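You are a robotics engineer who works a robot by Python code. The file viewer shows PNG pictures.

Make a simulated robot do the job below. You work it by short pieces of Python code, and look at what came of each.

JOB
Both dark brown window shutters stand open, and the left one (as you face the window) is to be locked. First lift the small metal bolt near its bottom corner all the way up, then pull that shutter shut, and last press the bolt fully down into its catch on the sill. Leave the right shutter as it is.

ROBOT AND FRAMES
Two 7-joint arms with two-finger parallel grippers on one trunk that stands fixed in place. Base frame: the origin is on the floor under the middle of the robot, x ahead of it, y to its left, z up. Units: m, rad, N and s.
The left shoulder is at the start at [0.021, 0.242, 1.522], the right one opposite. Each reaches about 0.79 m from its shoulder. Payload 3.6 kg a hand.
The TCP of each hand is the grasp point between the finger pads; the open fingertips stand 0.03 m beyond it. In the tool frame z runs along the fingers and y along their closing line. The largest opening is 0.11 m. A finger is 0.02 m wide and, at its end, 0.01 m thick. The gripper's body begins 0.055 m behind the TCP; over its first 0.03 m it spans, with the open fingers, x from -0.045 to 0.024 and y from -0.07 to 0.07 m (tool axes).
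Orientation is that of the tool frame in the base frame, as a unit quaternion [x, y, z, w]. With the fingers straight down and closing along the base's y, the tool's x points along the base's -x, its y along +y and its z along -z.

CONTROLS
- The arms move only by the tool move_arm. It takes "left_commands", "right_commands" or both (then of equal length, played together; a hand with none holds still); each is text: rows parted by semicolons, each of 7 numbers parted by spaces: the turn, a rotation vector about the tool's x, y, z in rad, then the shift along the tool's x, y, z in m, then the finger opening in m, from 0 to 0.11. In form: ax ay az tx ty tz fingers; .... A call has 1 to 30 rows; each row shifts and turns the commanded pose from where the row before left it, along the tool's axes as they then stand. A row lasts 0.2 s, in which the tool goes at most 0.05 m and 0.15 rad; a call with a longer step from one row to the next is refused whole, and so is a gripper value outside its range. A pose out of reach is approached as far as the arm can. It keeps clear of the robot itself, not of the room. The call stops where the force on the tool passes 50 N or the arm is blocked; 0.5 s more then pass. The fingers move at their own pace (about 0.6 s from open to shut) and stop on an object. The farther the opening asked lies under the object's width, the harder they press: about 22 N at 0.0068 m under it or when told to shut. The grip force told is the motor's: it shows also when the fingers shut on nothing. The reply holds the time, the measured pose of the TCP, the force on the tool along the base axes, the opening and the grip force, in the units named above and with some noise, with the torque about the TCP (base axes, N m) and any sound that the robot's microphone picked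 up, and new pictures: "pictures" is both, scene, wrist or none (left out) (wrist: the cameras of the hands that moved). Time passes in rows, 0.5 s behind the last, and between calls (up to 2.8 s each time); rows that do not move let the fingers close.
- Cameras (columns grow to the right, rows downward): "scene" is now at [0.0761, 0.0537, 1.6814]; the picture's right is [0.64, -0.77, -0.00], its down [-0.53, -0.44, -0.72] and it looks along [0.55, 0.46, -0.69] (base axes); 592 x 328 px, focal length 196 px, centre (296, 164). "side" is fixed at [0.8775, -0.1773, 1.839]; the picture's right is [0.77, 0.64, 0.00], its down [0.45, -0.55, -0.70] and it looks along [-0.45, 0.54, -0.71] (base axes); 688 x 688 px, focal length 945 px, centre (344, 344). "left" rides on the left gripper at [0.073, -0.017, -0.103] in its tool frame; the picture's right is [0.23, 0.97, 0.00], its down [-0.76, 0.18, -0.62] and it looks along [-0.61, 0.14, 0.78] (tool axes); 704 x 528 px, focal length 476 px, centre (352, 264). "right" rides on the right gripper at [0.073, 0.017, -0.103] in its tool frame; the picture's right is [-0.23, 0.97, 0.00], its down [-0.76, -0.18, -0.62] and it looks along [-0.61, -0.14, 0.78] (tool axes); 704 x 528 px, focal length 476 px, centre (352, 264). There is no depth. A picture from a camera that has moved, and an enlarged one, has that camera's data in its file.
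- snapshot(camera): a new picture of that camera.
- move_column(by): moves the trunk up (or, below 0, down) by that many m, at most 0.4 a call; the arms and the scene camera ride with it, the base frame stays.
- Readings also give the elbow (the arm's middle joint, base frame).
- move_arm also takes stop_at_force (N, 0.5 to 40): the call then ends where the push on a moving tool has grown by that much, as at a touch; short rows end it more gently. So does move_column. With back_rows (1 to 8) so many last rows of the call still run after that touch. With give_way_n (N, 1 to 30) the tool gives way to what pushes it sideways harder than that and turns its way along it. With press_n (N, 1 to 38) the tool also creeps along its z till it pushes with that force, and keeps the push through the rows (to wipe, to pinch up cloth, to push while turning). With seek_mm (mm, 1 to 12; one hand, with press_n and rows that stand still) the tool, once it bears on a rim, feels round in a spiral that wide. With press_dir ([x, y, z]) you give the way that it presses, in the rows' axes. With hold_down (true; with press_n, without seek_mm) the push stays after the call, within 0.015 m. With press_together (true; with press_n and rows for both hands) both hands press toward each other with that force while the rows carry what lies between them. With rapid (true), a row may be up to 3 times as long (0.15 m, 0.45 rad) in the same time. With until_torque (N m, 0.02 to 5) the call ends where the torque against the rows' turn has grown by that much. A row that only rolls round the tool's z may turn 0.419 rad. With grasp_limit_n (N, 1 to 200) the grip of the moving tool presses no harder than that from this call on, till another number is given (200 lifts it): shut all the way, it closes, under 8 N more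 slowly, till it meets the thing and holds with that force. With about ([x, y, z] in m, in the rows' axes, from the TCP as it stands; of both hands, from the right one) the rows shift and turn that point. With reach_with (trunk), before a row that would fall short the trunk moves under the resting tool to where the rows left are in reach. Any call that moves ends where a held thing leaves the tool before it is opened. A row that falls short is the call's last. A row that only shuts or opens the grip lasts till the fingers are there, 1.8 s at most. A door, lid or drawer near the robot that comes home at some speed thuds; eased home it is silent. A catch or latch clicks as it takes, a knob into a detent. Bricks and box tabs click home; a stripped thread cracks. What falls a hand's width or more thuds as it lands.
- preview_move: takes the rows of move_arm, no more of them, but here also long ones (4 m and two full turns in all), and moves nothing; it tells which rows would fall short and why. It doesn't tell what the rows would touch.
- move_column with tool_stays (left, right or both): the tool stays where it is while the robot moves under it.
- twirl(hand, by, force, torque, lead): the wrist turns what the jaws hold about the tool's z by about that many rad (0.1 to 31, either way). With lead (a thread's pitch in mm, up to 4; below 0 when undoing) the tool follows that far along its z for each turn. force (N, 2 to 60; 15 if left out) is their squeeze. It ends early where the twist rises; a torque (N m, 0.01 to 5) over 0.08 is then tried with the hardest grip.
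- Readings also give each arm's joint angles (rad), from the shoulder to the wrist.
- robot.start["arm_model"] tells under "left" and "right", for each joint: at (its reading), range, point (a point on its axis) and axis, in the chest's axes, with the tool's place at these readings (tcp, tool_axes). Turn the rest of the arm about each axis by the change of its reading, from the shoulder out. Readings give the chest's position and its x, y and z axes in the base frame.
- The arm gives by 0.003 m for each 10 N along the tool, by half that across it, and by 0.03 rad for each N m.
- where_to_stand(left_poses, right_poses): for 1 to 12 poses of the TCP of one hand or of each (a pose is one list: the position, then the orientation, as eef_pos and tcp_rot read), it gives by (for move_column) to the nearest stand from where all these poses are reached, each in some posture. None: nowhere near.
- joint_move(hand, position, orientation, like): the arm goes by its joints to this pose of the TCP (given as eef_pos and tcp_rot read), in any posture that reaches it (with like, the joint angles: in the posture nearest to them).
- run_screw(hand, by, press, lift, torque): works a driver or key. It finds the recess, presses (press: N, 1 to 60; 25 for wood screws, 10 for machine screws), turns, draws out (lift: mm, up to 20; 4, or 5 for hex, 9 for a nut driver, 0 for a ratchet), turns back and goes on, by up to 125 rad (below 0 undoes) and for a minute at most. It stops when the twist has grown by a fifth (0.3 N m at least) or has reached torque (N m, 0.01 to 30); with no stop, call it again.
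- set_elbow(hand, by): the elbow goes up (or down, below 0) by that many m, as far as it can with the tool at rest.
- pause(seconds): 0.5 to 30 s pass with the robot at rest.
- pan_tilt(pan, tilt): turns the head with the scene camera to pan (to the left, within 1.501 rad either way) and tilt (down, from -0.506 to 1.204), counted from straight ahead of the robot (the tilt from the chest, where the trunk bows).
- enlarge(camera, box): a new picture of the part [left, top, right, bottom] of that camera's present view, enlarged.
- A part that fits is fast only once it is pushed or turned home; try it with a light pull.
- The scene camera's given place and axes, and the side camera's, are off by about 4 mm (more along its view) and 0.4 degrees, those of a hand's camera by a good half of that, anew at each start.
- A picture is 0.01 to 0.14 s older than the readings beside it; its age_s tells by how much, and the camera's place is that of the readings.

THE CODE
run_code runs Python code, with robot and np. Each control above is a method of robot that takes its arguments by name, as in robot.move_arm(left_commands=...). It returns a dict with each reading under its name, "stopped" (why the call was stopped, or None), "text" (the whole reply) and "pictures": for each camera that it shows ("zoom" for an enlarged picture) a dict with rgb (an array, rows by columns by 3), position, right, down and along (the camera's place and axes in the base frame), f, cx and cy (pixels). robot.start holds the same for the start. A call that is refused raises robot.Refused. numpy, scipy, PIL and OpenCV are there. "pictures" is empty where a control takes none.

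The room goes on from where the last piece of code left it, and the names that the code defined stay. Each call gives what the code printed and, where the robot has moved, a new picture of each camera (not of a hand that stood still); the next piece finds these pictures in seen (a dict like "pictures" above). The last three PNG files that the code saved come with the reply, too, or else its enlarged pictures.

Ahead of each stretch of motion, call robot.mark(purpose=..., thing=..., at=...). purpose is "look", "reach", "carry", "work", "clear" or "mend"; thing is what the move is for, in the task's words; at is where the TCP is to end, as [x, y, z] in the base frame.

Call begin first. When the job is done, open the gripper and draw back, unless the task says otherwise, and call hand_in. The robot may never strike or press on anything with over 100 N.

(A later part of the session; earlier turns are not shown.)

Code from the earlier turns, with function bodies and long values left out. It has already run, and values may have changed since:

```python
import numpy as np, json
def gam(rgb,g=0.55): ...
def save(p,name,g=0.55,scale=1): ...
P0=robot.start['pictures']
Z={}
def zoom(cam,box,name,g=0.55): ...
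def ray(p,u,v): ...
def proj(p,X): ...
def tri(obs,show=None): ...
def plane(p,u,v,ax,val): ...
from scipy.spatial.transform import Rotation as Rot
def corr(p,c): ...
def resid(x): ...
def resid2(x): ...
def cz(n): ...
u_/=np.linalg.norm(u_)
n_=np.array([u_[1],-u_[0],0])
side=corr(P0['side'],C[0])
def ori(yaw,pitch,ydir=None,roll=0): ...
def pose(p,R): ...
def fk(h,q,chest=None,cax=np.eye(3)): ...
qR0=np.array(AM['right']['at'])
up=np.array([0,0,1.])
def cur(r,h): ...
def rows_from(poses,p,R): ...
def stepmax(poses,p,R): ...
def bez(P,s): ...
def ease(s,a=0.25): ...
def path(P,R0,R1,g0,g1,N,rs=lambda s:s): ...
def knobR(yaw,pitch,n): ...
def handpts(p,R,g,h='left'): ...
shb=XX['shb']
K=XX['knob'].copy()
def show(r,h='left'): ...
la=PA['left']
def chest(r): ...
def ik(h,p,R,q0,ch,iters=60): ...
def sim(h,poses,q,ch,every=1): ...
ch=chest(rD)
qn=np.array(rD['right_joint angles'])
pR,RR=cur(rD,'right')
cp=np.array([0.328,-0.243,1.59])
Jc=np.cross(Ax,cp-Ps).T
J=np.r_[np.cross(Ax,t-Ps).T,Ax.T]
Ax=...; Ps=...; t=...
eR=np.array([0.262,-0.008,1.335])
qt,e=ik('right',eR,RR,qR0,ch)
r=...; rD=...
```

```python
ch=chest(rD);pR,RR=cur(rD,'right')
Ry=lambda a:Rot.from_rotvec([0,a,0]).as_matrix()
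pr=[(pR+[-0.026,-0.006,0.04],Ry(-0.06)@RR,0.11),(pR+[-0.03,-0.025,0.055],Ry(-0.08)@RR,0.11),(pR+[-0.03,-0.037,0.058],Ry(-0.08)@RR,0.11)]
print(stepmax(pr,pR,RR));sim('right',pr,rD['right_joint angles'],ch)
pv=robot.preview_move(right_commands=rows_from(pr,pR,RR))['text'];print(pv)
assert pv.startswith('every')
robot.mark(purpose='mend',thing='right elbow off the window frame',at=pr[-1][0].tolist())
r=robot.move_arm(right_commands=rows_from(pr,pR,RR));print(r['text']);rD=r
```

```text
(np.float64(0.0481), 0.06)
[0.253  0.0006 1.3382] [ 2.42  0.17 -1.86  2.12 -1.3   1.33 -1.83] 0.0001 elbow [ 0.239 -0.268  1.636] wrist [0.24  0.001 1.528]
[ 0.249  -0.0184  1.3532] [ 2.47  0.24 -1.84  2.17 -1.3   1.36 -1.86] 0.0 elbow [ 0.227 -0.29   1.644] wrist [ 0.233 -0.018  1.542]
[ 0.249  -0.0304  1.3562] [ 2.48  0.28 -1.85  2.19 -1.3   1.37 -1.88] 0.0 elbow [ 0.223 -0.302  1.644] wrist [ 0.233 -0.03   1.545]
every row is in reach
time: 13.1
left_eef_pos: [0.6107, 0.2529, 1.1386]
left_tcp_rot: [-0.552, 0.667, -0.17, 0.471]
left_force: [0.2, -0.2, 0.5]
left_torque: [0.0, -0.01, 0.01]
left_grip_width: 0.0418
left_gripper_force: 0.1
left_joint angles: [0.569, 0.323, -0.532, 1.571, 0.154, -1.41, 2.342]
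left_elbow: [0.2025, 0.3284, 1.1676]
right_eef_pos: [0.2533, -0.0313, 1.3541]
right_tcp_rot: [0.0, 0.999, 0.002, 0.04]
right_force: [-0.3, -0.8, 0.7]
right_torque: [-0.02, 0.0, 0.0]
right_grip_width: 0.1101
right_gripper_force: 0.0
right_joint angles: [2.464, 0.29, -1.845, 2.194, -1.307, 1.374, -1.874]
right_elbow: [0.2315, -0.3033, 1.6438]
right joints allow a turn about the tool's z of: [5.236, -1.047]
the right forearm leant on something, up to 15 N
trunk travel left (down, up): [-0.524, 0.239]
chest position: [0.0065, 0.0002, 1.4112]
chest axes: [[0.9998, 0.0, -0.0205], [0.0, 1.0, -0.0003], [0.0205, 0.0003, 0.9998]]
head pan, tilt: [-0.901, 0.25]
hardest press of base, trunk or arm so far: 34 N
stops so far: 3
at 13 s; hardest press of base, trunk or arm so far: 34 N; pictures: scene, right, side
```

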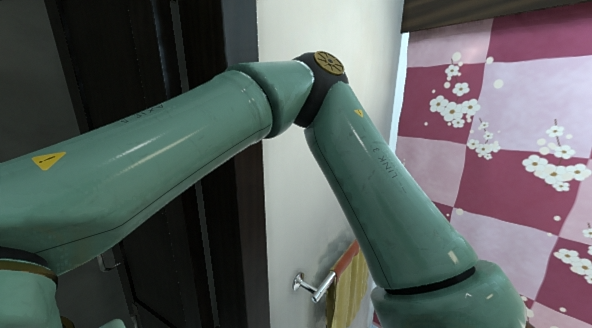

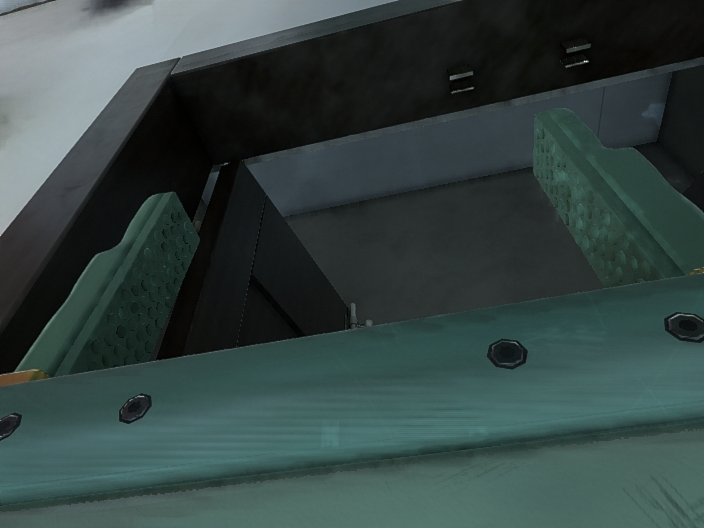

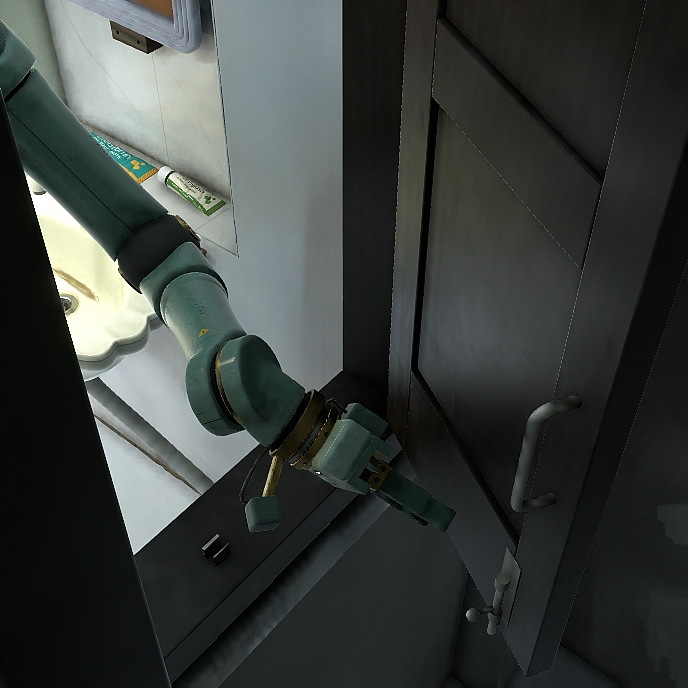

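```python
print('right shutter bolt tip: start',plane(P0['right'],331,301,2,0.929),'now',plane(seen['right'],353,304,2,0.929))
pL,RL=cur(rD,'left')
Rk=knobR(19,31,n_);pG=K-0.022*Rk[:,2];pPre=pG-0.04*Rk[:,2]
pa=path([pL,np.array([0.615,0.255,1.03]),pPre],RL,Rk,0.04,0.04,8)
print(stepmax(pa,pL,RL))
robot.mark(purpose='reach',thing='bolt of the left shutter',at=pG.tolist())
r=robot.pan_tilt(pan=0.35,tilt=0.8);print('leant' in r['text'])
r=robot.move_arm(left_commands=rows_from(pa,pL,RL),pictures='both');print(r['text']);rE=r;PE=r['pictures']
print(pPre,Rot.from_matrix(Rk).as_quat())
zoom('left',[230,40,490,235],'l_E')
zoom('side',[390,530,530,670],'s_E')
```

```text
right shutter bolt tip: start [ 0.7337 -0.1319  0.929 ] now [ 0.7343 -0.1326  0.929 ]
(np.float64(0.0288), 0.0039)
False
time: 17.0
left_eef_pos: [0.6279, 0.2611, 1.0111]
left_tcp_rot: [-0.549, 0.675, -0.17, 0.463]
left_force: [-0.5, -1.1, 0.1]
left_torque: [0.0, -0.03, 0.0]
left_grip_width: 0.0418
left_gripper_force: 0.1
left_joint angles: [0.574, 0.276, -0.651, 1.122, -0.133, -0.967, 2.466]
left_elbow: [0.2088, 0.3062, 1.1619]
right_eef_pos: [0.2538, -0.0305, 1.3554]
right_tcp_rot: [0.0, 0.999, 0.002, 0.039]
right_force: [0.2, 0.5, 0.9]
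right_torque: [0.02, 0.03, -0.02]
right_grip_width: 0.1101
right_gripper_force: 0.0
right_joint angles: [2.464, 0.288, -1.847, 2.194, -1.309, 1.374, -1.873]
right_elbow: [0.2315, -0.3033, 1.6438]
left joints allow a turn about the tool's z of: [6.283, -1.396]
trunk travel left (down, up): [-0.524, 0.239]
chest position: [0.0077, 0.0006, 1.4108]
chest axes: [[0.9998, 0.0, -0.021], [0.0, 1.0, -0.0001], [0.021, 0.0001, 0.9998]]
head pan, tilt: [0.351, 0.798]
hardest press of base, trunk or arm so far: 34 N
stops so far: 3
[0.6272 0.2606 1.0108] [-0.5503  0.6743 -0.1701  0.4621]
l_E {'position': array([0.5555, 0.1607, 1.0453]), 'right': array([-0.5632,  0.1257, -0.8167]), 'down': array([-0.6331,  0.5694,  0.5242]), 'along': array([ 0.531 ,  0.8124, -0.2412]), 'f': 1287.5, 'cx': 330.3, 'cy': 606.5, 'age_s': 0.052, 'rgb': (528, 704, 3)}
s_E {'position': array([ 0.8775, -0.1773,  1.839 ]), 'right': array([0.7719, 0.6358, 0.    ]), 'down': array([ 0.4509, -0.5474, -0.705 ]), 'along': array([-0.4482,  0.5441, -0.7092]), 'f': 4644.6, 'cx': -226.1, 'cy': -914.1, 'age_s': 0.109, 'rgb': (688, 688, 3)}
at 17 s; hardest press of base, trunk or arm so far: 34 N; pictures: scene, left, side, l_E.png, s_E.png
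```

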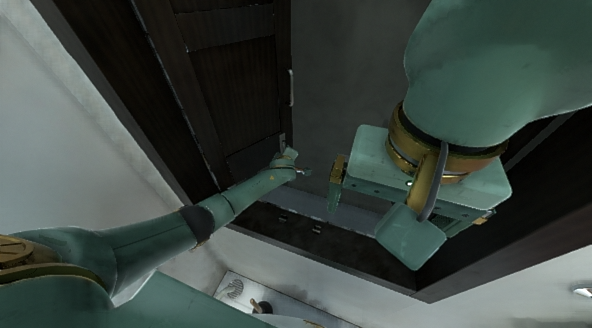

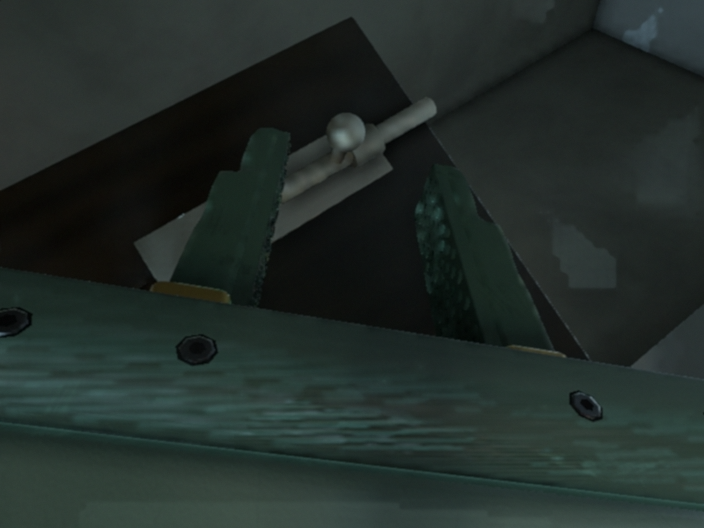

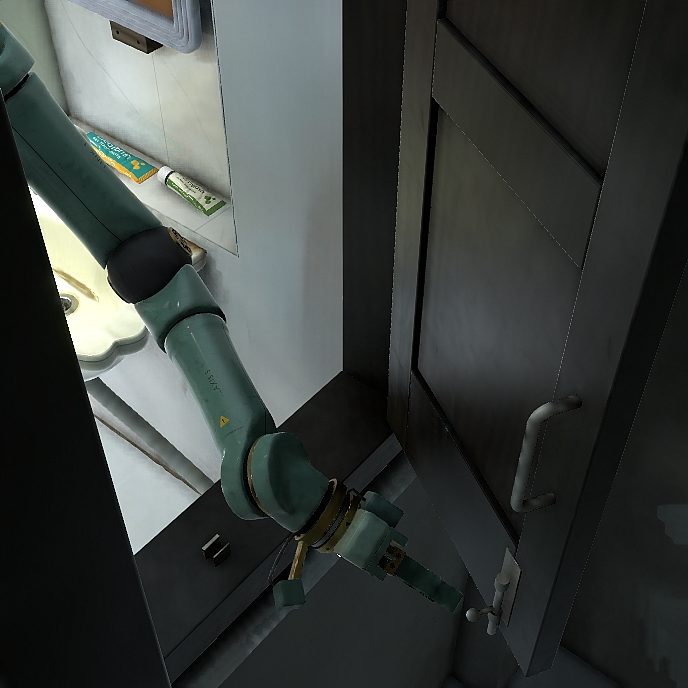

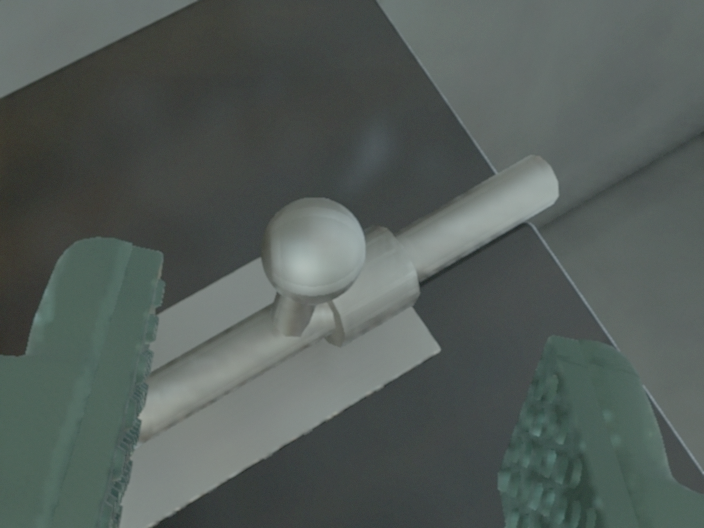

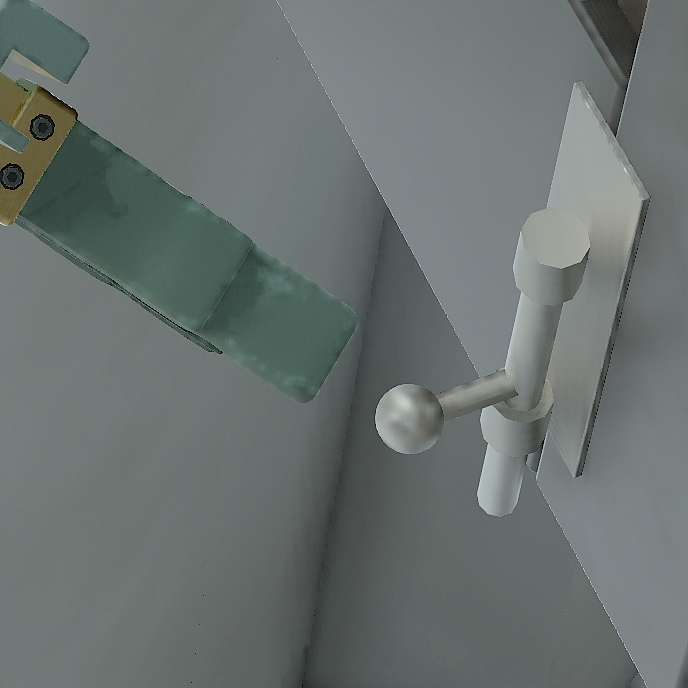

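```python
pL,RL=cur(rE,'left');T=lambda v:pL+RL@np.array(v)
lE,sE=Z['l_E'],cz('s_E')
for v in([0.01,-0.0209,0.03],[0.01,0.0209,0.03],[-0.01,0.0209,0.03]): print(v,proj(lE,T(v)))
for v in([0.01,-0.026,0.03],[-0.01,-0.026,0.03]): print(v,proj(sE,T(v)))
dl=(proj(lE,T([0.01,-0.0209,0.03]))+proj(lE,T([0.01,0.0209,0.03])))/2-np.array([356,293])
ds=proj(sE,T([0,-0.026,0.03]))-np.array([333,362]);print(dl,ds)
K0=tri([(lE,314,250),(sE,409,418.5)],'raw')
K1=tri([(lE,314+dl[0],250+dl[1]),(sE,409+ds[0],418.5+ds[1])],'rel')
print(RL.T@(K0-pL),RL.T@(K1-pL),'ball dia',104/lE['f']*((K1-lE['position'])@lE['along']))
```

```text
[0.01, -0.0209, 0.03] [164.3872 275.947 ]
[0.01, 0.0209, 0.03] [523.7044 353.105 ]
[-0.01, 0.0209, 0.03] [472.6665 494.1342]
[0.01, -0.026, 0.03] [309.1397 403.0171]
[-0.01, -0.026, 0.03] [361.6832 315.0772]
[-11.9542  21.526 ] [ 2.4672 -3.0461]
raw [0.6788 0.2753 0.9807] [0.0015 0.0015]
rel [0.6787 0.2762 0.9828] [0.0004 0.0004]
[ 0.0022 -0.0025  0.0608] [ 0.0004 -0.0037  0.0599] ball dia 0.014077894212545348
at 17 s; hardest press of base, trunk or arm so far: 34 N; pictures: none, as the robot has not moved
```

```python
K=K1.copy();pG=K-0.022*RL[:,2]
pa=path([pL,pG-0.02*RL[:,2],pG],RL,RL,0.04,0.028,6)+[(pG,RL,0.028),(pG,RL,0.0),(pG,RL,0.0),(pG,RL,0.0)]
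robot.mark(purpose='reach',thing='bolt of the left shutter',at=pG.tolist())
r=robot.move_arm(left_commands=rows_from(pa,pL,RL));show(r);rF=r;print(pG)
zoom('left',[230,100,490,295],'l_F')
zoom('side',[410,530,550,670],'s_F')
```

```text
stopped: None | t 19.4
  left_eef_pos [0.6612, 0.2696, 0.9933]
  left_tcp_rot [-0.548, 0.675, -0.169, 0.464]
  left_force [1.4, -0.6, 3.4]
  left_mean force [0.7, -0.64, 1.8]
  left_torque [0.0, 0.01, 0.01]
  left_grip_width 0.0129
  left_gripper_force 21.9
  left_joint angles [0.71, 0.202, -0.684, 0.792, -0.241, -0.764, 2.499]
  left_elbow [0.2438, 0.2857, 1.1852]
  left joints allow a turn about the tool's z of [6.283, -2.618]
  chest position [0.0076, 0.0001, 1.4108]
  chest axes [[0.9998, 0.0, -0.0209], [0.0001, 1.0, 0.0003], [0.0209, -0.0003, 0.9998]]
[0.6608 0.2701 0.9941]
l_F {'position': array([0.5887, 0.1702, 1.028 ]), 'right': array([-0.5623,  0.1273, -0.817 ]), 'down': array([-0.6328,  0.5697,  0.5243]), 'along': array([ 0.5322,  0.8119, -0.2398]), 'f': 1287.5, 'cx': 330.3, 'cy': 444.1, 'age_s': 0.024, 'rgb': (528, 704, 3)}
s_F {'position': array([ 0.8775, -0.1773,  1.839 ]), 'right': array([0.7719, 0.6358, 0.    ]), 'down': array([ 0.4509, -0.5474, -0.705 ]), 'along': array([-0.4482,  0.5441, -0.7092]), 'f': 4644.6, 'cx': -324.3, 'cy': -914.1, 'age_s': 0.081, 'rgb': (688, 688, 3)}
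at 19 s; hardest press of base, trunk or arm so far: 34 N; pictures: scene, left, side, l_F.png, s_F.png
```

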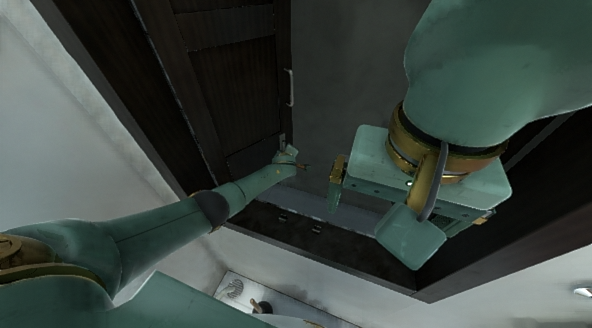

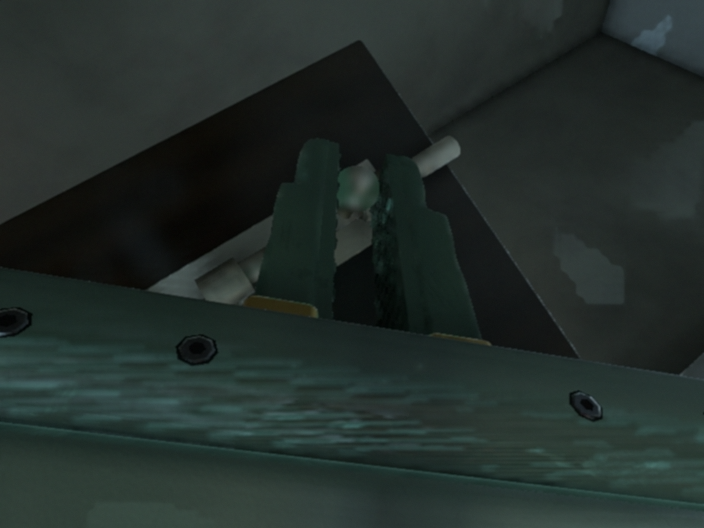

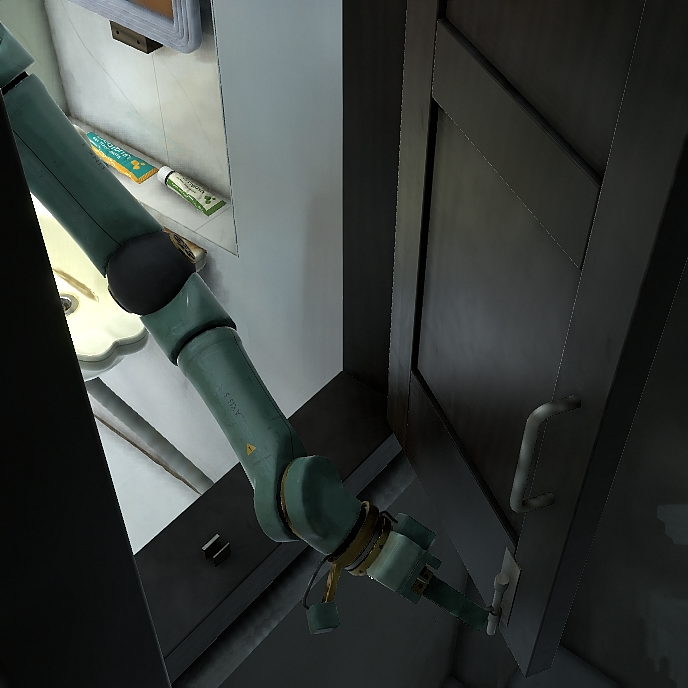

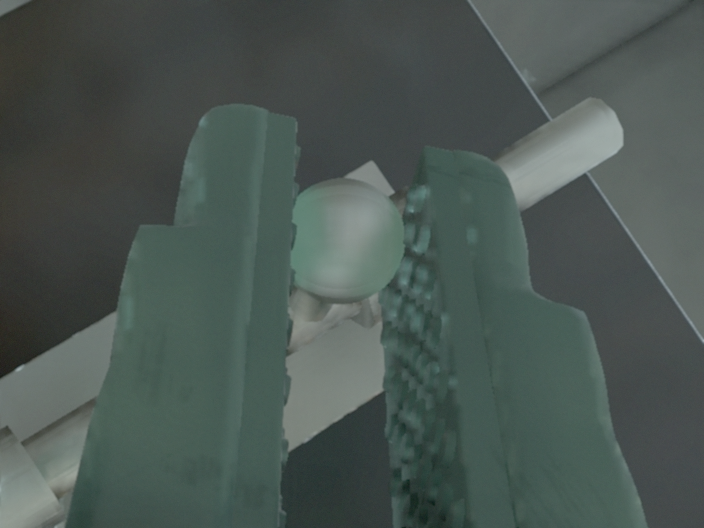

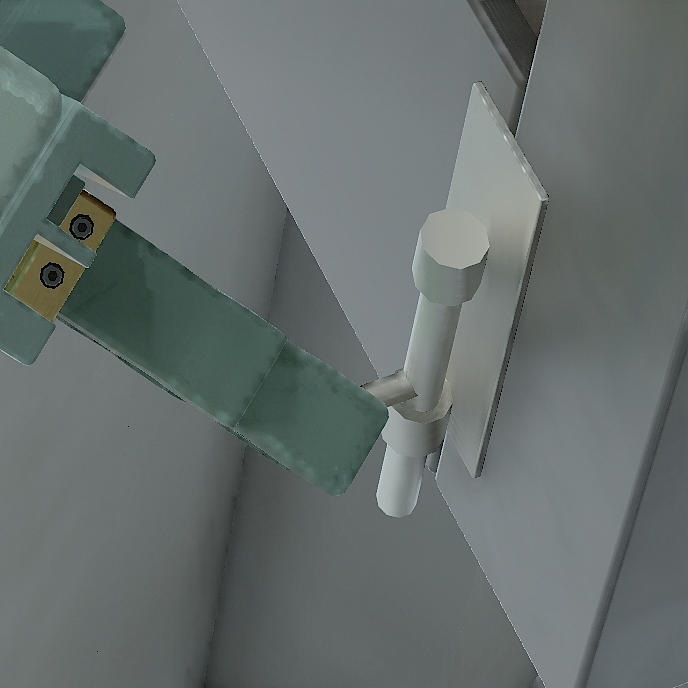

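```python
pL,RL=cur(rF,'left')
hs=np.cumsum([0.004]*5+[0.002]*10)
pa=[(pL+up*h,RL,0.0) for h in hs]
robot.mark(purpose='work',thing='bolt of the left shutter',at=(pL+up*0.035).tolist())
r=robot.move_arm(left_commands=rows_from(pa,pL,RL),stop_at_force=11);print(r['text']);rG=r
print('lift',np.array(r['left_eef_pos'])-pL)
zoom('left',[230,100,490,295],'l_G')
zoom('side',[410,530,550,670],'s_G')
```

```text
time: 22.5
left_eef_pos: [0.6613, 0.2689, 1.0212]
left_tcp_rot: [-0.549, 0.677, -0.17, 0.461]
left_force: [1.9, -2.4, -2.7]
left_torque: [-0.05, 0.01, -0.11]
left_grip_width: 0.0129
left_gripper_force: 22.2
left_joint angles: [0.695, 0.255, -0.681, 0.956, -0.099, -0.885, 2.429]
left_elbow: [0.2377, 0.3029, 1.1852]
right_eef_pos: [0.2543, -0.0311, 1.3528]
right_tcp_rot: [0.0, 0.999, 0.002, 0.039]
right_force: [-0.1, -0.8, -0.5]
right_torque: [-0.03, 0.05, -0.03]
right_grip_width: 0.1101
right_gripper_force: 0.0
right_joint angles: [2.464, 0.288, -1.845, 2.194, -1.309, 1.374, -1.873]
right_elbow: [0.2359, -0.3032, 1.6407]
left joints allow a turn about the tool's z of: [6.283, -1.571]
trunk travel left (down, up): [-0.524, 0.239]
chest position: [0.0098, -0.0006, 1.4124]
chest axes: [[0.9998, 0.0001, -0.0221], [-0.0001, 1.0, 0.0002], [0.0221, -0.0002, 0.9998]]
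head pan, tilt: [0.351, 0.798]
hardest press of base, trunk or arm so far: 34 N
stops so far: 3
stopped in row 13 (left hand): the force on the tool changed by as much as was asked; the commanded pose now lies on the row's line, as far along as the tool got
lift [ 0.0001 -0.0007  0.0279]
l_G {'position': array([0.5893, 0.1695, 1.0552]), 'right': array([-0.5662,  0.1273, -0.8144]), 'down': array([-0.6277,  0.5738,  0.526 ]), 'along': array([ 0.5343,  0.8091, -0.2449]), 'f': 1287.5, 'cx': 330.3, 'cy': 444.1, 'age_s': 0.043, 'rgb': (528, 704, 3)}
s_G {'position': array([ 0.8775, -0.1773,  1.839 ]), 'right': array([0.7719, 0.6358, 0.    ]), 'down': array([ 0.4509, -0.5474, -0.705 ]), 'along': array([-0.4482,  0.5441, -0.7092]), 'f': 4644.6, 'cx': -324.3, 'cy': -914.1, 'age_s': 0.1, 'rgb': (688, 688, 3)}
at 23 s; hardest press of base, trunk or arm so far: 34 N; pictures: scene, left, side, l_G.png, s_G.png
```

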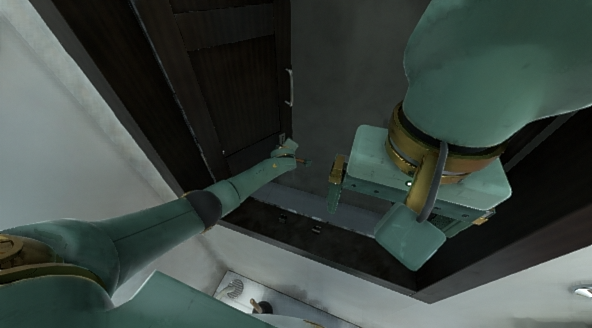

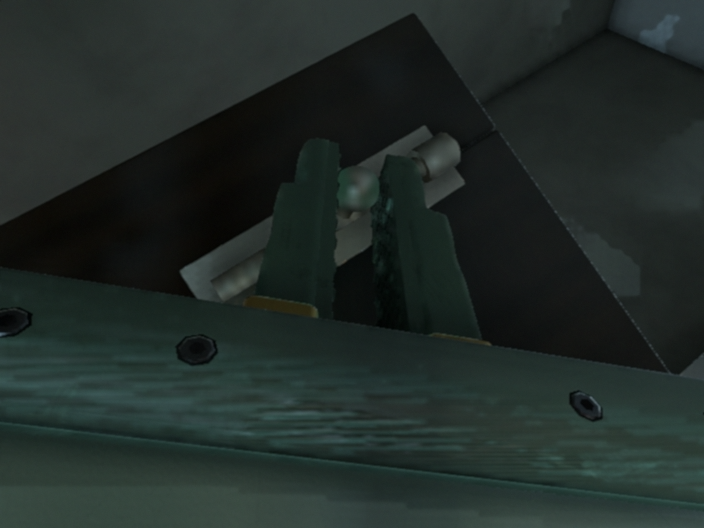

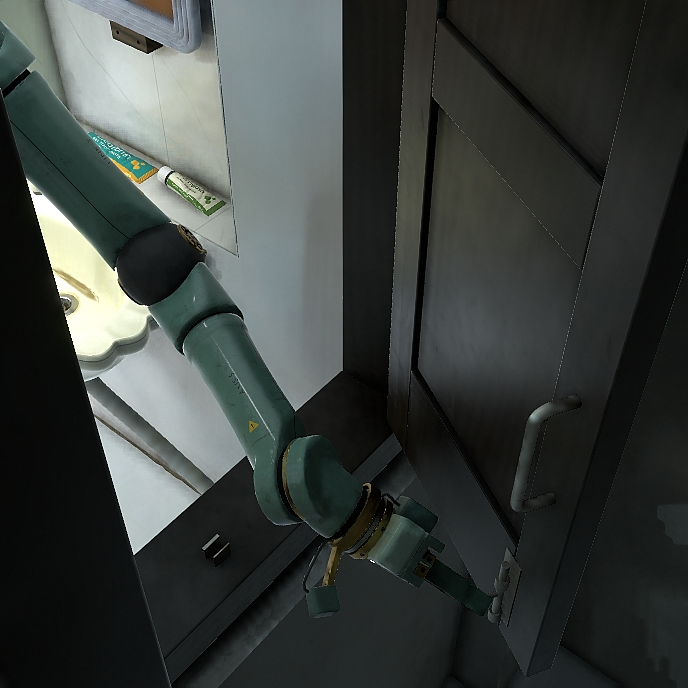

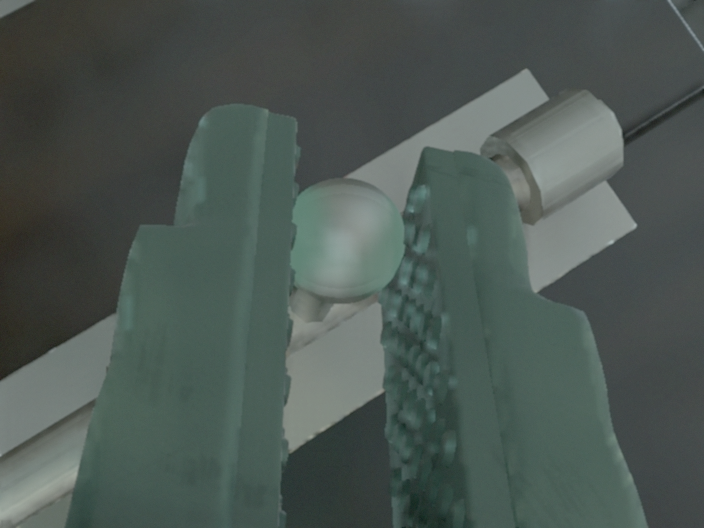

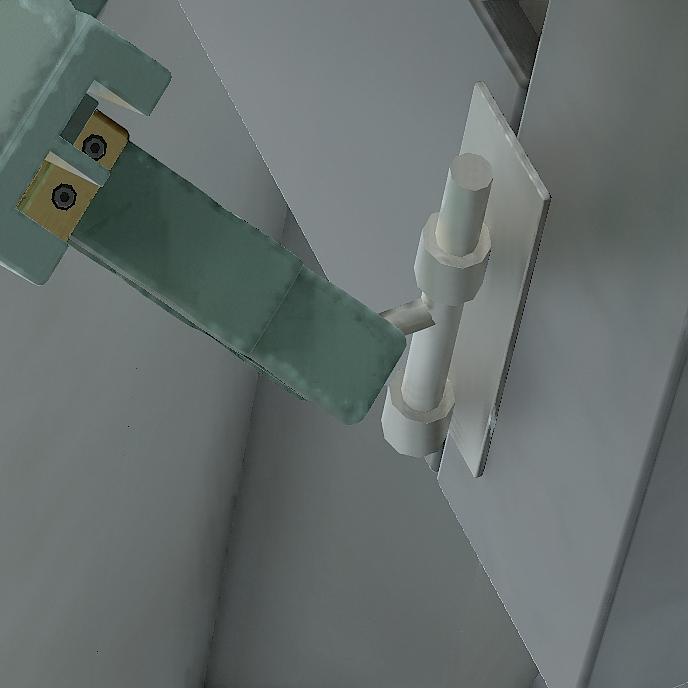

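```python
dlf=dl*475.5/1287.5
hT=tri([(la,97+dlf[0],197+dlf[1]),(cz('s_handle'),484+ds[0],101+ds[1])],'hT');hB=tri([(la,339+dlf[0],74+dlf[1]),(cz('s_handle'),357+ds[0],577+ds[1])],'hB')
# bar axis from two views (vertical line)
def vline(obs):
    A=[];b=[]
    for p,u,v in obs:
        o,d=ray(p,u,v);m=np.array([-d[1],d[0]]);m/=np.linalg.norm(m);A.append(m);b.append(m@o[:2])
    return np.linalg.lstsq(np.array(A),np.array(b),rcond=None)[0]
bar=vline([(la,205+dlf[0],101+dlf[1]),(cz('s_handle'),222+ds[0],410+ds[1])]);print('bar',bar,(np.r_[bar,0]-hT)@n_)
B=np.r_[bar,(hT[2]+hB[2])/2]
# hinge from bolt -> catch
bolt=np.array([0.6907,0.3006,0])+[0.0012,-0.0017,0];catch=np.array([0.4025,0.1858,0])+[0.0012,-0.0017,0]
th0=np.radians(60.1);mid=(bolt+catch)/2;c=bolt-catch;L=np.linalg.norm(c)
H=mid+np.array([-c[1],c[0],0])/L*(L/2/np.tan(th0/2));print('hinge',H)
Rz=lambda a:Rot.from_rotvec([0,0,a]).as_matrix()
print('closed bar',H+Rz(-th0)@(B-H),'closed knob',H+Rz(-th0)@(K-H))
pL,RL=cur(rG,'left');ch=chest(rG)
def plan(yaw0,pitch,yaw1,roll=0,N=10):
    Rh=ori(yaw0,pitch,roll=roll);g=B-0.014*Rh[:,2];pre=g-0.04*Rh[:,2]
    a=path([pL,pL-0.07*RL[:,2],pre-0.03*Rh[:,2]-up*0.03,pre],RL,Rh,0.03,0.04,10,rs=lambda s:(s-0.1)/0.9)+[(g,Rh,0.04)]
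    arc=[]
    for s in np.linspace(0,1,N+1)[1:]:
        R=Rz(np.radians(yaw1-yaw0)*s)@Rh;arc.append((H+Rz(-th0*s)@(B-H)-0.014*R[:,2],R,0.0))
    return a,arc
for y0,pt,y1 in[(28,0,-32),(28,15,-32),(25,-15,-35),(22,0,-38)]:
    a,arc=plan(y0,pt,y1);print('----',y0,pt,y1)
    q=sim('left',a,rG['left_joint angles'],ch,5);sim('left',arc,q,ch,3)
    print(robot.preview_move(left_commands=rows_from(a+arc,pL,RL))['text'])
```

```text
hT [0.7221 0.2913 1.323 ] [0.0007 0.0007]
hB [0.7213 0.2921 1.2005] [0.0013 0.0013]
bar [0.7042 0.261 ] 0.03523027040027402
hinge [0.4486 0.4906 0.    ]
closed bar [0.377  0.1545 1.2617] closed knob [0.3774 0.1843 0.9828]
---- 28 0 -32
[0.6569 0.2673 1.0244] [ 0.68  0.26 -0.68  0.99 -0.09 -0.9   2.43] 0.0001 elbow [0.234 0.304 1.184] wrist [0.503 0.215 1.123]
[0.6318 0.2346 1.1844] [ 0.72  0.32 -0.79  1.46 -0.12 -1.51  2.11] 0.0 elbow [0.24  0.318 1.193] wrist [0.47  0.146 1.229]
[0.6919 0.2544 1.2617] [ 0.98  0.36 -1.    1.24 -0.21 -1.38  1.87] 0.0001 elbow [0.285 0.328 1.254] wrist [0.524 0.165 1.262]
[0.6658 0.2302 1.2617] [ 0.93  0.43 -1.01  1.43 -0.18 -1.39  1.83] 0.0 elbow [0.27  0.347 1.243] wrist [0.49  0.159 1.262]
[0.5745 0.1758 1.2617] [ 0.79  0.62 -1.07  1.91 -0.14 -1.35  1.77] 0.0 elbow [0.226 0.403 1.23 ] wrist [0.385 0.162 1.262]
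[0.4709 0.1522 1.2617] [ 0.69  0.88 -1.15  2.29 -0.22 -1.19  1.77] 0.0 elbow [0.174 0.465 1.248] wrist [0.287 0.198 1.262]
[0.3651 0.1619 1.2617] [ 0.54  1.25 -1.2   2.49 -0.6  -0.84  1.95] 0.031 elbow [0.099 0.529 1.311] wrist [0.215 0.27  1.251]
left hand would fall short: row 21 (row 21: joint 4 at its end (1 is at the shoulder); short by 0.024 m and 0.07 rad; the last pose is in reach with the trunk moved by 0.05 m; with reach_with the robot looks for a place from which the rows are in reach)
---- 28 15 -32
[0.6569 0.2673 1.0244] [ 0.68  0.26 -0.68  0.99 -0.09 -0.91  2.43] 0.0001 elbow [0.234 0.304 1.184] wrist [0.503 0.215 1.123]
[0.6334 0.2354 1.1976] [ 0.77  0.33 -0.74  1.51  0.14 -1.6   2.  ] 0.0 elbow [0.249 0.324 1.205] wrist [0.477 0.157 1.271]
[0.6923 0.2546 1.2653] [ 1.03  0.36 -0.91  1.29  0.15 -1.48  1.67] 0.0001 elbow [0.293 0.329 1.269] wrist [0.53  0.168 1.315]
[0.6662 0.2304 1.2653] [ 0.97  0.41 -0.91  1.48  0.19 -1.51  1.64] 0.0 elbow [0.28  0.345 1.255] wrist [0.496 0.162 1.315]
[0.575  0.1758 1.2653] [ 0.82  0.59 -0.94  1.96  0.3  -1.51  1.56] 0.0 elbow [0.237 0.395 1.236] wrist [0.392 0.163 1.315]
[0.4714 0.1521 1.2653] [ 0.71  0.84 -0.98  2.35  0.33 -1.36  1.5 ] 0.0 elbow [0.185 0.457 1.248] wrist [0.293 0.197 1.315]
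[0.3655 0.1617 1.2653] [ 0.54  1.28 -0.98  2.49  0.14 -0.9   1.48] 0.0861 elbow [0.1   0.532 1.321] wrist [0.242 0.282 1.293]
left hand would fall short: row 20, 21 (row 20: joint 4 at its end (1 is at the shoulder); short by 0.019 m and 0.052 rad; the last pose is in reach with the trunk moved by 0.1 m; with reach_with the robot looks for a place from which the rows are in reach)
---- 25 -15 -35
[0.6569 0.2673 1.0243] [ 0.68  0.26 -0.68  0.99 -0.09 -0.9   2.43] 0.0001 elbow [0.234 0.304 1.184] wrist [0.503 0.215 1.123]
[0.6322 0.2377 1.1713] [ 0.68  0.31 -0.83  1.38 -0.38 -1.41  2.26] 0.0 elbow [0.231 0.316 1.185] wrist [0.466 0.147 1.186]
[0.692  0.2552 1.2581] [ 0.95  0.35 -1.06  1.12 -0.61 -1.29  2.14] 0.0001 elbow [0.279 0.325 1.243] wrist [0.526 0.178 1.209]
[0.666  0.231  1.2581] [ 0.89  0.43 -1.08  1.32 -0.59 -1.29  2.1 ] 0.0001 elbow [0.263 0.347 1.233] wrist [0.492 0.171 1.209]
[0.575  0.1765 1.2581] [ 0.77  0.64 -1.16  1.79 -0.61 -1.23  2.06] 0.0 elbow [0.219 0.405 1.225] wrist [0.391 0.173 1.209]
[0.4716 0.1528 1.2581] [ 0.68  0.88 -1.26  2.15 -0.76 -1.11  2.14] 0.0 elbow [0.17  0.465 1.244] wrist [0.296 0.206 1.209]
[0.3659 0.1623 1.2581] [ 0.57  1.2  -1.35  2.38 -1.2  -0.93  2.46] 0.0001 elbow [0.107 0.521 1.296] wrist [0.215 0.267 1.209]
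every row is in reach
---- 22 0 -38
[0.6569 0.2674 1.0244] [ 0.68  0.26 -0.68  0.99 -0.09 -0.9   2.43] 0.0001 elbow [0.234 0.304 1.184] wrist [0.503 0.215 1.123]
[0.6296 0.2394 1.1844] [ 0.71  0.38 -0.81  1.51 -0.11 -1.44  2.09] 0.0 elbow [0.233 0.336 1.194] wrist [0.462 0.162 1.227]
[0.6912 0.2557 1.2617] [ 0.98  0.43 -1.02  1.31 -0.21 -1.27  1.83] 0.0 elbow [0.277 0.35  1.255] wrist [0.515 0.185 1.262]
[0.6653 0.2316 1.2617] [ 0.93  0.5  -1.03  1.49 -0.18 -1.27  1.8 ] 0.0 elbow [0.263 0.368 1.247] wrist [0.483 0.179 1.262]
[0.5745 0.1772 1.2617] [ 0.81  0.7  -1.09  1.93 -0.16 -1.2   1.76] 0.0 elbow [0.221 0.422 1.242] wrist [0.385 0.184 1.262]
[0.4713 0.1536 1.2617] [ 0.71  0.95 -1.16  2.28 -0.27 -1.    1.78] 0.0 elbow [0.168 0.48  1.264] wrist [0.293 0.219 1.262]
[0.3659 0.1631 1.2617] [ 0.52  1.3  -1.15  2.49 -0.74 -0.64  2.03] 0.0082 elbow [0.092 0.534 1.323] wrist [0.219 0.282 1.259]
every row is in reach
at 23 s; hardest press of base, trunk or arm so far: 34 N; pictures: scene, side
```

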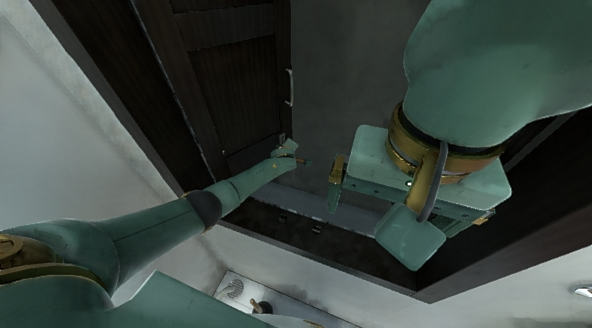

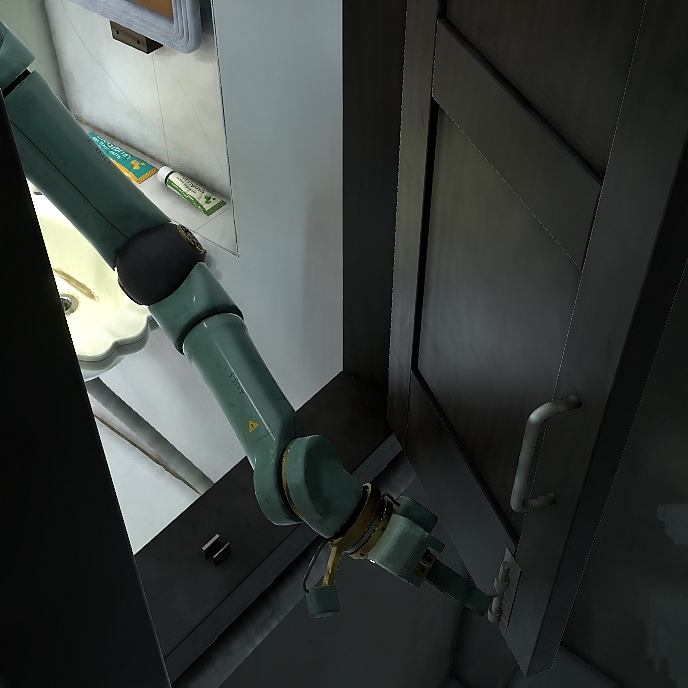

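```python
print('knuckle',vline([(cz('l_hinge'),566,297),(cz('c_hinge'),266,92)]))
for z in(1.05,1.1,1.15): print(z,proj(cz('l_hinge'),[H[0]-0.0012,H[1]+0.0017,z]),proj(cz('c_hinge'),[H[0]-0.0012,H[1]+0.0017,z]))
a_,b_=plane(side,529,677,2,0.931),plane(side,551,668,2,0.931);print(a_,b_,(a_-b_)@n_,(a_-shb)@u_,(a_-shb)@n_)
pL,RL=cur(rG,'left');ch=chest(rG)
def arcposes(p,R,angs,H): return [(H+Rz(-a)@(p-H),Rz(-a)@R,0.0) for a in angs]
arc=arcposes(pL,RL,np.radians(np.linspace(6,60,10)),H)
arc+=[(arc[-1][0]-up*0.03,arc[-1][1],0.0)]
sim('left',arc,rG['left_joint angles'],ch)
hp=handpts(arc[-1][0],arc[-1][1],0.035);print('lowest',hp[:,2].min(),'most forward',hp[:,0].max())
print(robot.preview_move(left_commands=rows_from(arc,pL,RL))['text'])
```

```text
knuckle [0.4517 0.4983]
1.05 [541.0235 260.0576] [269.2435 113.8019]
1.1 [579.1782 333.4605] [265.1755  80.4478]
1.15 [625.3681 422.3215] [260.7436  44.1104]
[0.7481 0.281  0.931 ] [0.7604 0.3034 0.931 ] 0.025512076986937443 0.3668480700529265 -0.0023929891116621703
[0.637  0.2479 1.0212] [ 0.61  0.32 -0.71  1.14 -0.04 -0.9   2.37] 0.0001 elbow [0.215 0.32  1.173] wrist [0.478 0.212 1.12 ]
[0.6106 0.2295 1.0212] [ 0.54  0.39 -0.74  1.3   0.01 -0.9   2.32] 0.0001 elbow [0.194 0.34  1.165] wrist [0.449 0.21  1.12 ]
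[0.5824 0.214  1.0212] [ 0.48  0.46 -0.78  1.44  0.05 -0.88  2.28] 0.0 elbow [0.175 0.361 1.162] wrist [0.42  0.212 1.12 ]
[0.5527 0.2015 1.0212] [ 0.43  0.54 -0.82  1.57  0.08 -0.85  2.24] 0.0 elbow [0.158 0.382 1.164] wrist [0.391 0.216 1.12 ]
[0.522  0.1922 1.0212] [ 0.38  0.62 -0.86  1.68  0.1  -0.8   2.21] 0.0 elbow [0.141 0.404 1.169] wrist [0.363 0.224 1.12 ]
[0.4904 0.1862 1.0212] [ 0.34  0.7  -0.89  1.78  0.1  -0.73  2.18] 0.0 elbow [0.126 0.426 1.178] wrist [0.335 0.234 1.12 ]
[0.4583 0.1835 1.0212] [ 0.3   0.79 -0.93  1.86  0.08 -0.65  2.14] 0.0 elbow [0.111 0.447 1.191] wrist [0.309 0.248 1.12 ]
[0.4262 0.1842 1.0212] [ 0.27  0.88 -0.96  1.94  0.06 -0.55  2.11] 0.0 elbow [0.098 0.467 1.207] wrist [0.284 0.263 1.12 ]
[0.3943 0.1882 1.0212] [ 0.23  0.98 -0.99  1.99  0.02 -0.44  2.07] 0.0 elbow [0.085 0.486 1.225] wrist [0.261 0.282 1.12 ]
[0.363  0.1955 1.0212] [ 0.19  1.07 -1.01  2.03 -0.04 -0.31  2.03] 0.0 elbow [0.073 0.502 1.245] wrist [0.241 0.303 1.12 ]
[0.363  0.1955 0.9912] [ 0.14  1.   -0.98  1.93 -0.12 -0.24  2.02] 0.0 elbow [0.068 0.49  1.227] wrist [0.241 0.303 1.09 ]
lowest 0.9510717326357363 most forward 0.3899626753510337
every row is in reach
at 23 s; hardest press of base, trunk or arm so far: 34 N; pictures: scene, side
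```

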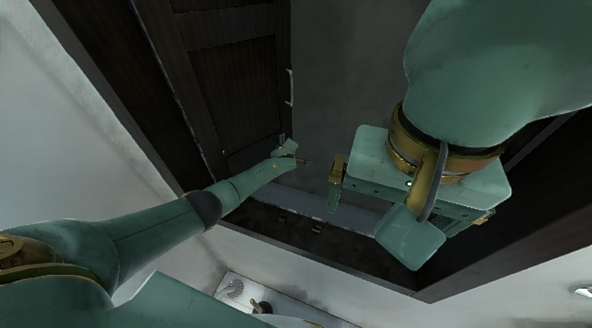

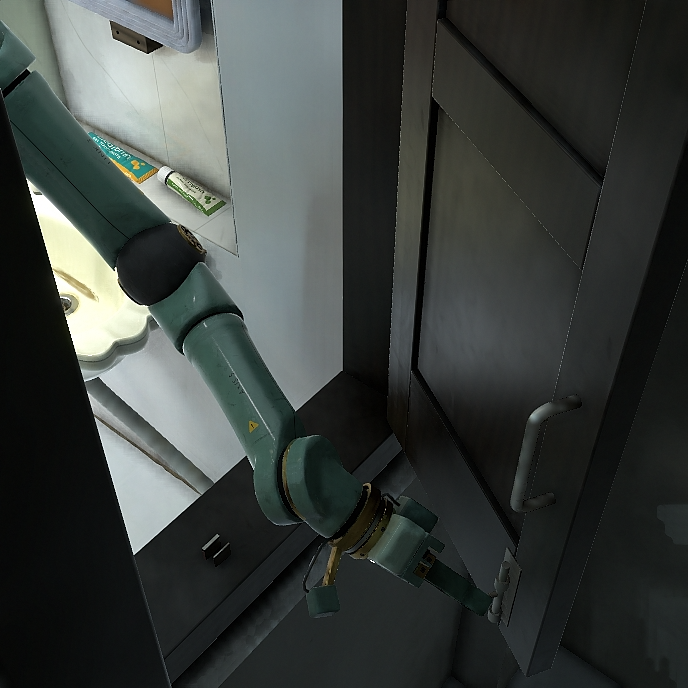

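```python
N=26;ss=np.array([min(1,ease(i/N)) for i in range(1,N+1)]);A1=np.radians(55.5)
arc=[(H+Rz(-A1*s)@(pL+0.0007*s*u_-H),Rz(-A1*s)@RL,0.0) for s in ss]
print(stepmax(arc,pL,RL),arc[-1][0])
robot.mark(purpose='work',thing='left shutter',at=(H+Rz(-th0)@(pL-H)).tolist())
r=robot.move_arm(left_commands=rows_from(arc,pL,RL));print(r['text']);rH=r
zoom('left',[260,50,580,290],'l_H')
s=robot.snapshot(camera='right')['pictures']['right'];c=proj(s,[0.40,0.185,0.975]);print(c)
zoom('right',[int(c[0])-80,max(0,int(c[1])-60),int(c[0])+80,max(0,int(c[1])-60)+120],'r_H')
```

```text
(np.float64(0.0153), 0.0497) [0.3864 0.189  1.0212]
time: 27.9
left_eef_pos: [0.3852, 0.1916, 1.022]
left_tcp_rot: [-0.174, 0.854, -0.361, 0.333]
left_force: [2.9, 4.9, -2.5]
left_torque: [0.09, 0.0, 0.06]
left_grip_width: 0.0129
left_gripper_force: 22.0
left_joint angles: [0.19, 0.991, -0.956, 2.016, 0.028, -0.431, 2.032]
left_elbow: [0.0759, 0.4922, 1.2225]
right_eef_pos: [0.2538, -0.0283, 1.3548]
right_tcp_rot: [0.0, 0.999, 0.001, 0.039]
right_force: [0.1, 0.2, -0.2]
right_torque: [0.02, 0.03, 0.02]
right_grip_width: 0.1101
right_gripper_force: 0.1
right_joint angles: [2.464, 0.288, -1.845, 2.194, -1.307, 1.375, -1.874]
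right_elbow: [0.2324, -0.3031, 1.6432]
left joints allow a turn about the tool's z of: [6.283, -2.618]
trunk travel left (down, up): [-0.524, 0.239]
chest position: [0.0078, 0.0017, 1.41]
chest axes: [[0.9998, 0.0, -0.0213], [-0.0001, 1.0, -0.0008], [0.0213, 0.0008, 0.9998]]
head pan, tilt: [0.351, 0.798]
hardest press of base, trunk or arm so far: 34 N
stops so far: 3
l_H {'position': array([0.2628, 0.1936, 1.0551]), 'right': array([-0.2184,  0.5391, -0.8135]), 'down': array([0.1039, 0.8418, 0.5299]), 'along': array([ 0.9703,  0.0313, -0.2398]), 'f': 1046.1, 'cx': 202.4, 'cy': 470.8, 'age_s': 0.052, 'rgb': (528, 704, 3)}
[588.3263  64.2093]
r_H {'position': array([ 0.1732, -0.0126,  1.4504]), 'right': array([0.2261, 0.9739, 0.0197]), 'down': array([ 0.71  , -0.1787,  0.6812]), 'along': array([ 0.667 , -0.1401, -0.7319]), 'f': 2092.1, 'cx': -686.4, 'cy': 1144.0, 'age_s': 0.038, 'rgb': (528, 704, 3)}
at 28 s; hardest press of base, trunk or arm so far: 34 N; pictures: scene, left, side, l_H.png, r_H.png
```

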